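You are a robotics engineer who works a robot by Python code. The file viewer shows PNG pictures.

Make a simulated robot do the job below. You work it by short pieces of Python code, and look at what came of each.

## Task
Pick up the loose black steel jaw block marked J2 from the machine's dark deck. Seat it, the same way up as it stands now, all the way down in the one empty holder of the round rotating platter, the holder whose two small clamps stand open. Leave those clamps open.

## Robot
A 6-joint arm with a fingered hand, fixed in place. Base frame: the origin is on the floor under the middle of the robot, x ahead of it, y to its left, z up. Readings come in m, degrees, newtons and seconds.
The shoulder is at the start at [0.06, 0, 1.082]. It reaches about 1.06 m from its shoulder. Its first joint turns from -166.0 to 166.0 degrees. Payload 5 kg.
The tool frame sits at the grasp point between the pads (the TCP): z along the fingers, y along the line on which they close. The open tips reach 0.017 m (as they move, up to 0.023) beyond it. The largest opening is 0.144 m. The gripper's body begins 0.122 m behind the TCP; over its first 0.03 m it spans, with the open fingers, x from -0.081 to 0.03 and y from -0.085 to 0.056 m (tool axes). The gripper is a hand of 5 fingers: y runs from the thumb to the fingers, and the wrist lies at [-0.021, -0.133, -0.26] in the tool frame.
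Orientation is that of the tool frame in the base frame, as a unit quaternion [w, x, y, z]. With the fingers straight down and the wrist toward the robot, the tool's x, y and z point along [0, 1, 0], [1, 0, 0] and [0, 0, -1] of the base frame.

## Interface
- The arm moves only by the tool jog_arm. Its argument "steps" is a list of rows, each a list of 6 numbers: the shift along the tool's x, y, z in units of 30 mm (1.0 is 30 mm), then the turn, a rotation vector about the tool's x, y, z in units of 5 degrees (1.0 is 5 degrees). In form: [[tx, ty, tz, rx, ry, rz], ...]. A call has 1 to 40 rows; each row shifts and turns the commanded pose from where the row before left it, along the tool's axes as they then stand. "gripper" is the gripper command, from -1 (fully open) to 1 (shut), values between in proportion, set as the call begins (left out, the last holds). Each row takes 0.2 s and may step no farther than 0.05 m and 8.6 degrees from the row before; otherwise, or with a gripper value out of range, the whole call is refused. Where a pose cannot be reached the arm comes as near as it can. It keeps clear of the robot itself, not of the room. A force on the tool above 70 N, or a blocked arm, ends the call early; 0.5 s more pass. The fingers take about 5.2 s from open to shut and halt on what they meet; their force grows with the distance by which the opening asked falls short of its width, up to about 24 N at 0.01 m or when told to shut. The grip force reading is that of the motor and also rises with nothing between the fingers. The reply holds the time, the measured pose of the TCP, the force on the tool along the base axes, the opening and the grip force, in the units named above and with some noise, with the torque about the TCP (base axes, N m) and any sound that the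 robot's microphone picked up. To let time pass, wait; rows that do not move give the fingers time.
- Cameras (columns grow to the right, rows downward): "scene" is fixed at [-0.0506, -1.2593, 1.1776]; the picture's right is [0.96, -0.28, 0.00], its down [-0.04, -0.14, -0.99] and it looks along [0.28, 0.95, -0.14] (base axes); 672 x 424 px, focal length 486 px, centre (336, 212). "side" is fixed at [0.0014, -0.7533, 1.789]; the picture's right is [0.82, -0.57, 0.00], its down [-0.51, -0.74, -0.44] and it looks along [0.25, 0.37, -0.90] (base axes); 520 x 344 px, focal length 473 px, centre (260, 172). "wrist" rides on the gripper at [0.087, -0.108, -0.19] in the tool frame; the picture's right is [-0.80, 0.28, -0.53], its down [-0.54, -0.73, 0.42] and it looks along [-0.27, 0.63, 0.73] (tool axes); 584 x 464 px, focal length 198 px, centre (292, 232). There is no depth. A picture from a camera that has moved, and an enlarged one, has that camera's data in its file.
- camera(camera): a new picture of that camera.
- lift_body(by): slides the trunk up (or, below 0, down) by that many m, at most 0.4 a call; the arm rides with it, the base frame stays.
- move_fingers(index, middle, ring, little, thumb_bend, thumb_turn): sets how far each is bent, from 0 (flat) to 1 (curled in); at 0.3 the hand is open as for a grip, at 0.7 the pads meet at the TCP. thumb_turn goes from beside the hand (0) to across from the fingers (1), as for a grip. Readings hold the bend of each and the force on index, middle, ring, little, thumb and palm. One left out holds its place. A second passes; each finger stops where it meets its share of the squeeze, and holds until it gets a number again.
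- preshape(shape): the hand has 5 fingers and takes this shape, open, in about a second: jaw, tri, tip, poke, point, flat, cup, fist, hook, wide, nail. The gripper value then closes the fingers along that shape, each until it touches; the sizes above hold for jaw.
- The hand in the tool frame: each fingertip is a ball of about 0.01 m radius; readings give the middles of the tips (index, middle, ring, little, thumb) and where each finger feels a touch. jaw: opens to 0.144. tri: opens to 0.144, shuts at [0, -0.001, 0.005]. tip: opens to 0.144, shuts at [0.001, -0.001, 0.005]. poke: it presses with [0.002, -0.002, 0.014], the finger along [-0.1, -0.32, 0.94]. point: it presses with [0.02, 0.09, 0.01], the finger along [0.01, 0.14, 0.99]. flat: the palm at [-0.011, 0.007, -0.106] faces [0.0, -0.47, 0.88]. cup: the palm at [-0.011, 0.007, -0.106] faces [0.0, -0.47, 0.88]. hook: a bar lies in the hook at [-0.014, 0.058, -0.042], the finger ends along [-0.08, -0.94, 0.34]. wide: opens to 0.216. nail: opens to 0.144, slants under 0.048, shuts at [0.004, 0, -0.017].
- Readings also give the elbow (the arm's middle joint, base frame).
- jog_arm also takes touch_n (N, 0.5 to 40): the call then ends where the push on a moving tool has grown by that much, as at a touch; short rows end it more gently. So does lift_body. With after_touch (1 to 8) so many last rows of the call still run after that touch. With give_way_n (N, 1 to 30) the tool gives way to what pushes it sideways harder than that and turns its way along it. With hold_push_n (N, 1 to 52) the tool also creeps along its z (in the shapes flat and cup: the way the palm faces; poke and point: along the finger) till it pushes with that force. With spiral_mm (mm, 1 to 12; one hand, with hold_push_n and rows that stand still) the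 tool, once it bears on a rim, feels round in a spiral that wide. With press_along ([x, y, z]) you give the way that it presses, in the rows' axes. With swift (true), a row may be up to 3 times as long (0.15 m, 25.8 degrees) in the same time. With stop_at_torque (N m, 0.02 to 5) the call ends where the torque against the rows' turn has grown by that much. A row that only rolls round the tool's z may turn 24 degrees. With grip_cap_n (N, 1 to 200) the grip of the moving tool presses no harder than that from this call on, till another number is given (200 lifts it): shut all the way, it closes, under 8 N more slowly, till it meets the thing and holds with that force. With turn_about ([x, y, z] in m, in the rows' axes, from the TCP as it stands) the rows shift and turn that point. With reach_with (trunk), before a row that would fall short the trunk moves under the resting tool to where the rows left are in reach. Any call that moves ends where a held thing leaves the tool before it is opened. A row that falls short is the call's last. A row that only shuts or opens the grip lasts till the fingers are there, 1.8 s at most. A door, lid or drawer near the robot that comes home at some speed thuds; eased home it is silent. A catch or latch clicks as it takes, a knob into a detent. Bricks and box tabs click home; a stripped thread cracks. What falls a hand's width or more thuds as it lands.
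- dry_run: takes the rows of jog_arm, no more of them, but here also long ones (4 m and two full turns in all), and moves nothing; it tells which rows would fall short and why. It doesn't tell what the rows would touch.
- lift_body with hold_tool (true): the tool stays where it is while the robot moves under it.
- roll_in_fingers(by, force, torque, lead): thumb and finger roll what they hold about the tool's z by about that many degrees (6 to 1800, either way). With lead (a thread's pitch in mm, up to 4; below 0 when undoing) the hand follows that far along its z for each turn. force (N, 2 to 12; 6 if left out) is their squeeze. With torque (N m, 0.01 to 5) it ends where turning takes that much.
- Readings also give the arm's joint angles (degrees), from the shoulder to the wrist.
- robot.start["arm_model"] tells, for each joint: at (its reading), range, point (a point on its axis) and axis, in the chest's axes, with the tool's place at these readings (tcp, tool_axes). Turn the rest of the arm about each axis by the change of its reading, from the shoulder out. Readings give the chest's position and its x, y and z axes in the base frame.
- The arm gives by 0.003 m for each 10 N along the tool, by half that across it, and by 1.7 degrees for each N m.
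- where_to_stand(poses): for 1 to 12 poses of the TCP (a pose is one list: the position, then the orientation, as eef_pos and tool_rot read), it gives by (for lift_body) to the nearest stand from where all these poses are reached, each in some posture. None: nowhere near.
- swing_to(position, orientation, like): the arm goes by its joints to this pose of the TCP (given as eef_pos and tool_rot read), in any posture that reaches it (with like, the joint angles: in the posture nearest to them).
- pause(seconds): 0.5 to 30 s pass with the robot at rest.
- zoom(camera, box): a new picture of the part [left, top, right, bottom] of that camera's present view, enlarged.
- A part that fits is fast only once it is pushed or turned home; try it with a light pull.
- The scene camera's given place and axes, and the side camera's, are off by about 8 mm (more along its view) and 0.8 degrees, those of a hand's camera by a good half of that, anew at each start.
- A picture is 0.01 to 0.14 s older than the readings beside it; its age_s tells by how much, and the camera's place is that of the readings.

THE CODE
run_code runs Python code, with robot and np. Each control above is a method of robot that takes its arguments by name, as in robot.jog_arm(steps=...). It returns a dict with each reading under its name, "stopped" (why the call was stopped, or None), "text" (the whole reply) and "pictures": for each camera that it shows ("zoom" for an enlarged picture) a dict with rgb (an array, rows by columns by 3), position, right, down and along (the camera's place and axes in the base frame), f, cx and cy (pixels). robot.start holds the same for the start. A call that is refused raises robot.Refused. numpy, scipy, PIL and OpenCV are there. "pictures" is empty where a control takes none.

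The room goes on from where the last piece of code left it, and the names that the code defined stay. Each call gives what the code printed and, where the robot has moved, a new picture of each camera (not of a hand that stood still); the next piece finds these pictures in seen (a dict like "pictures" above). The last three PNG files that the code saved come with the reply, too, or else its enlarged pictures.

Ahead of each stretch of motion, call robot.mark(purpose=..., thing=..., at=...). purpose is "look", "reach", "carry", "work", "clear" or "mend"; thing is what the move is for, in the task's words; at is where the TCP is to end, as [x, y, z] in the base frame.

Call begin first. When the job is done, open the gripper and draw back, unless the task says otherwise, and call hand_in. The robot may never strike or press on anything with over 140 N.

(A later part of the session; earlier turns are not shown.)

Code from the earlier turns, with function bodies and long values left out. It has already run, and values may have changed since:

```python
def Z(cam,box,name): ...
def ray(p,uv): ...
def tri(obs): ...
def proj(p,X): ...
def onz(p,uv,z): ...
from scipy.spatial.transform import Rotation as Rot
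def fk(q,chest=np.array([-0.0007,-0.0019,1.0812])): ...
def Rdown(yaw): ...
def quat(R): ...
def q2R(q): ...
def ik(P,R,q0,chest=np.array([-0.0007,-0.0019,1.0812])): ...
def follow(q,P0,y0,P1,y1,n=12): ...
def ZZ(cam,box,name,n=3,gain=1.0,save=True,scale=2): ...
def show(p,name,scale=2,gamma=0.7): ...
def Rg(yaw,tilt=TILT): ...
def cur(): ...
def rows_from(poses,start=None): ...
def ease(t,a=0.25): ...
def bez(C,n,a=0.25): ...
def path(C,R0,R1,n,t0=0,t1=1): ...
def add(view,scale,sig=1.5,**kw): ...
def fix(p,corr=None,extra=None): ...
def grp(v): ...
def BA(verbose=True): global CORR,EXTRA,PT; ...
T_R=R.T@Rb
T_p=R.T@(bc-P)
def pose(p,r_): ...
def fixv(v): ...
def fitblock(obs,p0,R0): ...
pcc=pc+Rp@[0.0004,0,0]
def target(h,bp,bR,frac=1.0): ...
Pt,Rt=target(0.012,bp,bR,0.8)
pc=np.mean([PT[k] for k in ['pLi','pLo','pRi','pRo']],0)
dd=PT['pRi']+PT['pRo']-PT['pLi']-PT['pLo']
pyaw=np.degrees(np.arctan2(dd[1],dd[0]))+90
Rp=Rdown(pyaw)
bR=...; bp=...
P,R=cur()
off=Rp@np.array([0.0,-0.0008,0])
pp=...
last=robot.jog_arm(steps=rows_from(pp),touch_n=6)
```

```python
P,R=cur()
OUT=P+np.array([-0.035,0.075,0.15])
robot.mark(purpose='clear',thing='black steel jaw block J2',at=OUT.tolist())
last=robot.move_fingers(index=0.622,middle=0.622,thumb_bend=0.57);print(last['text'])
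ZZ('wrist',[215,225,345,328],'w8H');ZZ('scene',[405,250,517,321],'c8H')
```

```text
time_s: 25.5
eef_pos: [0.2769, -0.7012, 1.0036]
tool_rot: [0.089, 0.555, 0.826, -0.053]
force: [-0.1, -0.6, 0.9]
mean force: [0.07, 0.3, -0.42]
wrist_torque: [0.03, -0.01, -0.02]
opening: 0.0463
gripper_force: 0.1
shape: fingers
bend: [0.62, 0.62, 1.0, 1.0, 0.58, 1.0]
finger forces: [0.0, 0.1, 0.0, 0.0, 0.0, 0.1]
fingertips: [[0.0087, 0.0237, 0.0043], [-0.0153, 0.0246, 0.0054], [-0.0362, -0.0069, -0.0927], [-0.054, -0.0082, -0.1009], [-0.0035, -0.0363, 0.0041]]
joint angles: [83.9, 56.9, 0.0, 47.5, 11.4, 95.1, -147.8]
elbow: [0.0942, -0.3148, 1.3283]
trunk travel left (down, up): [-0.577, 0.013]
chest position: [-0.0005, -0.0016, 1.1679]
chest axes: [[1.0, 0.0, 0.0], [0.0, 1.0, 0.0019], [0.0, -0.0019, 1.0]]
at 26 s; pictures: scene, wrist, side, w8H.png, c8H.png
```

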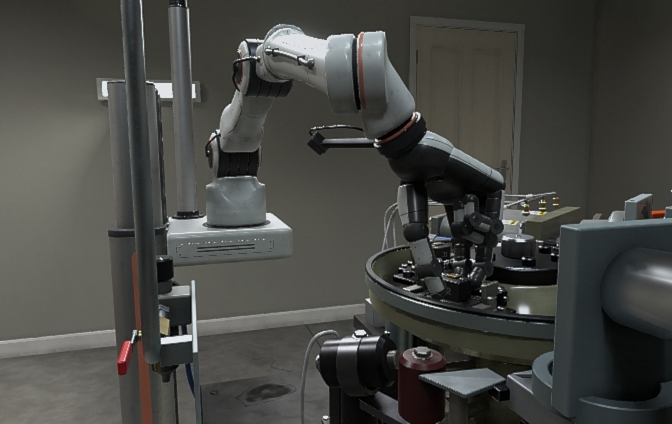

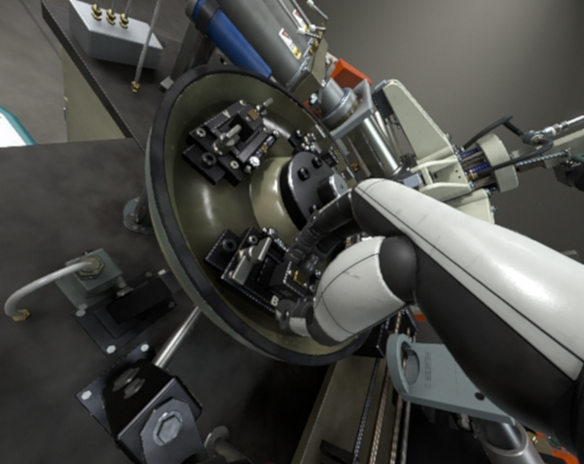

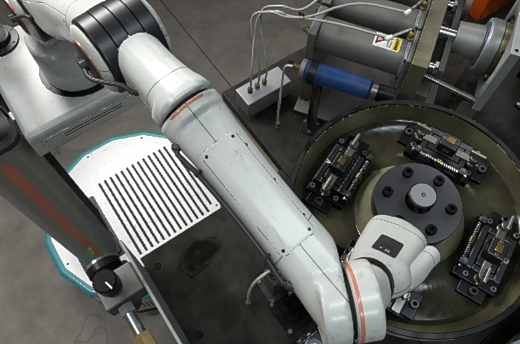

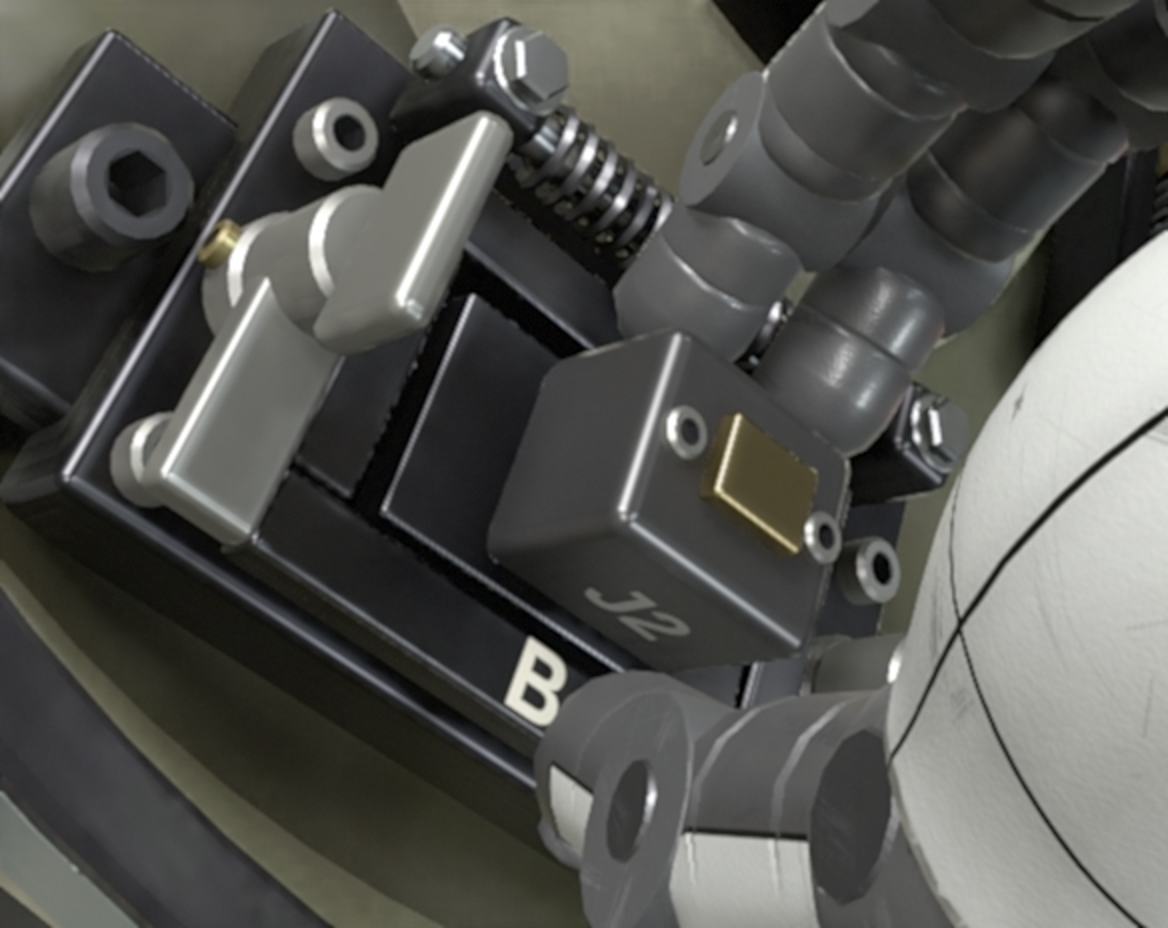

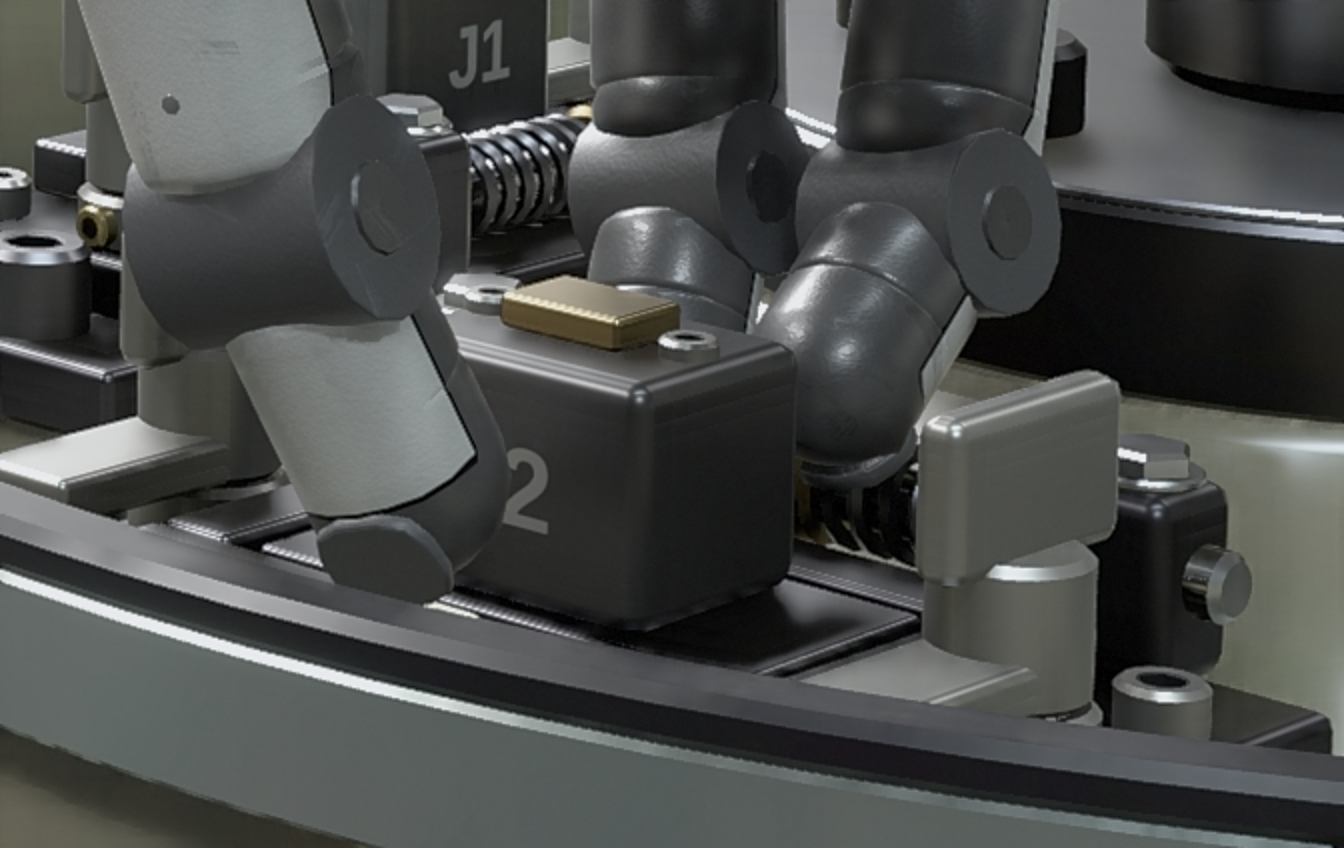

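```python
P,R=cur()
OUT=np.array([0.235,-0.56,1.17]);Rout=Rg(10,8)
robot.mark(purpose='clear',thing='black steel jaw block J2',at=OUT.tolist())
U=P+[0,0,0.045]
p1=path([P,U],R,R,4);p2=path([U,U+[-0.005,0.02,0.08],OUT],R,Rout,15,0.2,1)
t=robot.dry_run(steps=rows_from(p1+p2))['text'];print(t);assert t.startswith('every row')
last=robot.jog_arm(steps=rows_from(p1));print(last['eef_pos'],last['force'],last['stopped'])
assert last['stopped'] is None
last=robot.jog_arm(steps=rows_from(p2,(U,R)),gripper=-1);print(last['text'])
ZZ('side',[325,238,428,316],'s9H');ZZ('scene',[405,250,517,321],'c9H')
w=robot.camera(camera='wrist')['pictures']['wrist'];u=proj(w,pc);print(u)
ZZ('wrist',[u[0]-60,max(0,u[1]-48),u[0]+60,min(464,u[1]+48)],'w9H')
```

```text
every row is in reach
fingertips at the last pose, as now bent (base frame): [[0.257, -0.547, 1.164], [0.262, -0.571, 1.168], [0.233, -0.583, 1.268], [0.234, -0.598, 1.278], [0.2, -0.57, 1.167]]
[0.2761, -0.7022, 1.0492] [-0.4, 0.6, -0.6] None
time_s: 30.2
eef_pos: [0.2347, -0.5611, 1.1706]
tool_rot: [0.056, 0.642, 0.763, -0.048]
force: [0.5, 0.6, -1.4]
wrist_torque: [0.06, 0.0, 0.02]
opening: 0.1373
gripper_force: 0.1
shape: tri
bend: [0.3, 0.3, 0.95, 0.96, 0.33, 0.97]
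finger forces: [0.0, 0.1, 0.1, 0.0, 0.0, 0.0]
fingertips: [[0.013, 0.0812, 0.0051], [-0.0117, 0.0818, 0.0051], [-0.034, -0.0109, -0.0772], [-0.051, -0.0119, -0.0879], [-0.0006, -0.0833, 0.0027]]
joint angles: [85.9, 19.9, 0.0, 83.3, 11.9, 91.1, -135.0]
elbow: [0.069, -0.1579, 1.484]
joints allow a turn about the tool's z of: [70.0, -30.0]
trunk travel left (down, up): [-0.577, 0.013]
chest position: [0.0012, -0.0014, 1.1669]
chest axes: [[1.0, 0.0, 0.0002], [0.0, 1.0, 0.0012], [-0.0002, -0.0012, 1.0]]
[286.2021 320.9426]
at 34 s; pictures: scene, wrist, side, s9H.png, c9H.png, w9H.png
```

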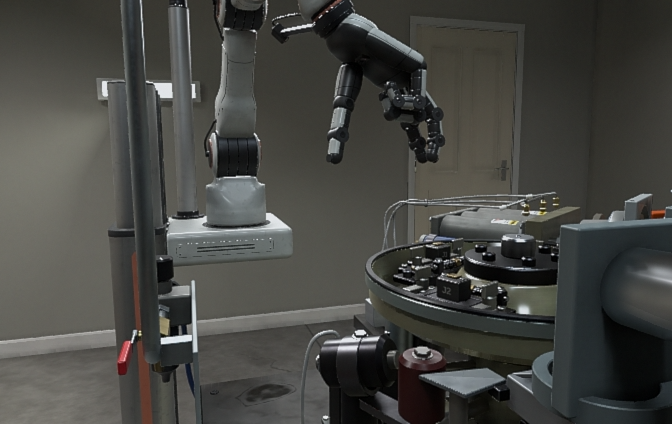

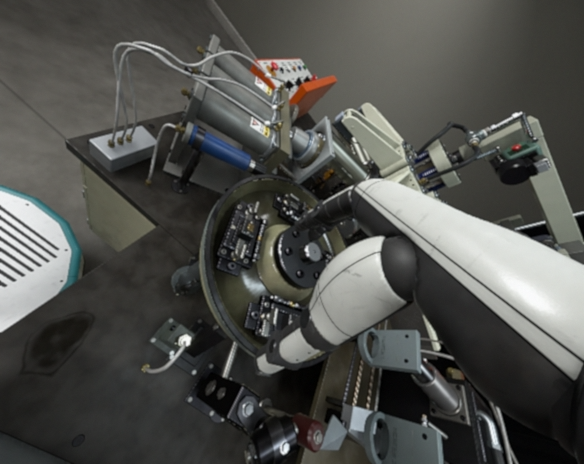

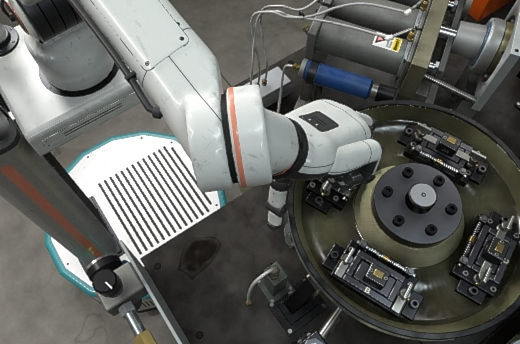

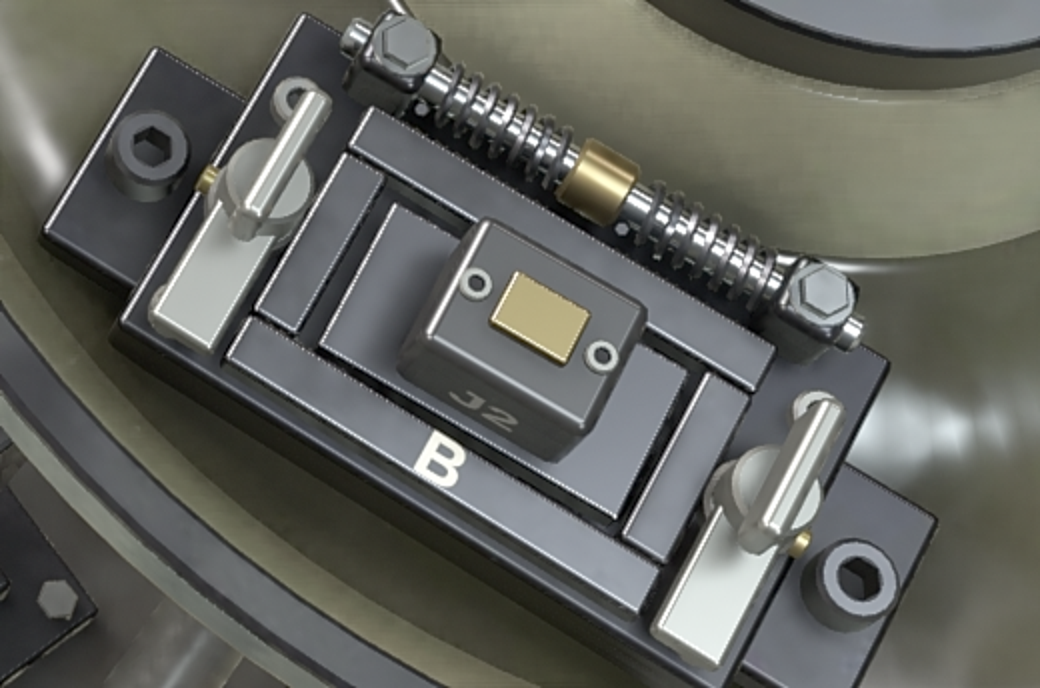

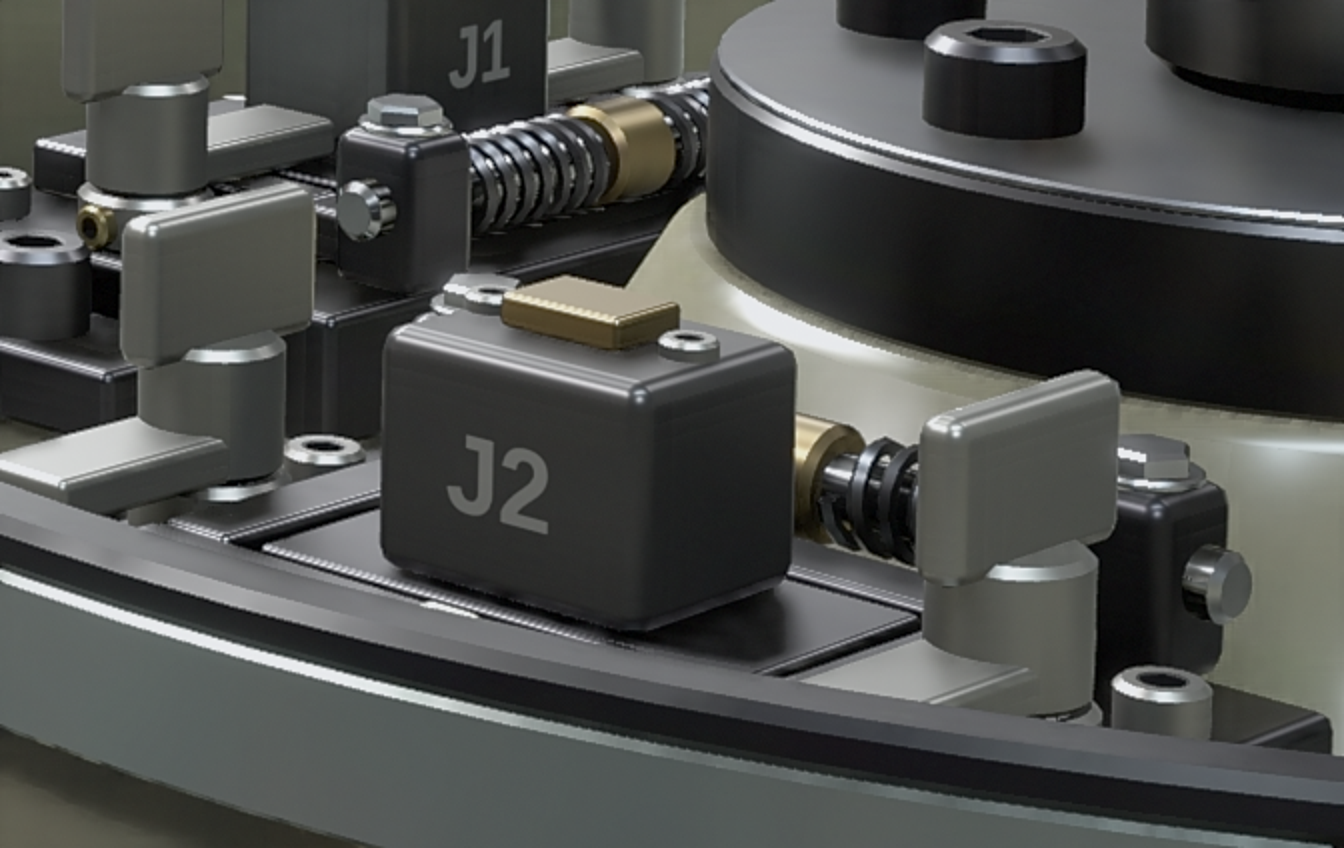

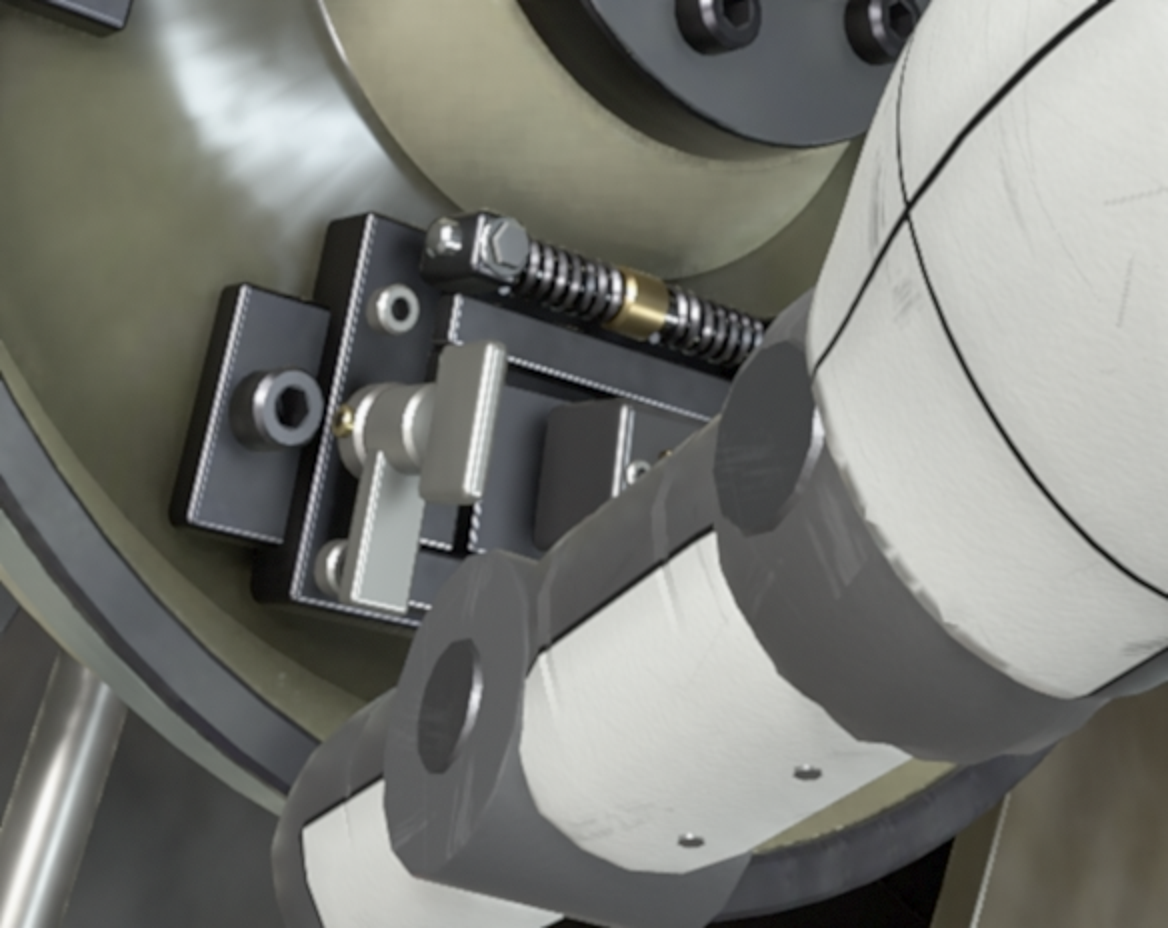

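```python
j2=tri([(fixv('s9H'),np.array((541,315))/2),(fixv('c9H'),np.array((591,297))/2)])
print('J2 top',j2,'J1',PT['j1'],'J4',PT['j4'])
bp,bR=fitblock([('s9H','sR',(477,283)),('s9H','sL',(602,355)),('s9H','fFR',(393,204)),('s9H','fBR',(318,347)),('s9H','fBL',(615,519)),('s9H','fFL',(689,372)),('c9H','fBR',(262,547)),('c9H','sL',(688,338)),('c9H','sR',(491,291))],pc,Rp)
print(Rp.T@(bp-pc)*1000,np.degrees(Rot.from_matrix(Rp.T@bR).as_rotvec()))
```

```text
J2 top (array([ 0.2745, -0.7039,  1.0155]), array([0.0002, 0.0002])) J1 [ 0.3591 -0.5054  1.0142] J4 [ 0.5572 -0.5895  1.0151]
res [-1.5  0.6 -0.8  0.5  0.5 -0.  -0.  -0.2 -0.2 -0.5 -0.6  0.2 -0.3  0.3
  1.  -0.7  0.8 -0. ]
[-0.5511 -1.1396 -1.0687] [-0.5173 -0.1343 -1.6422]
at 34 s; pictures: none, as the robot has not moved
```

Request:
hand_in()

```text
Handed in.
```

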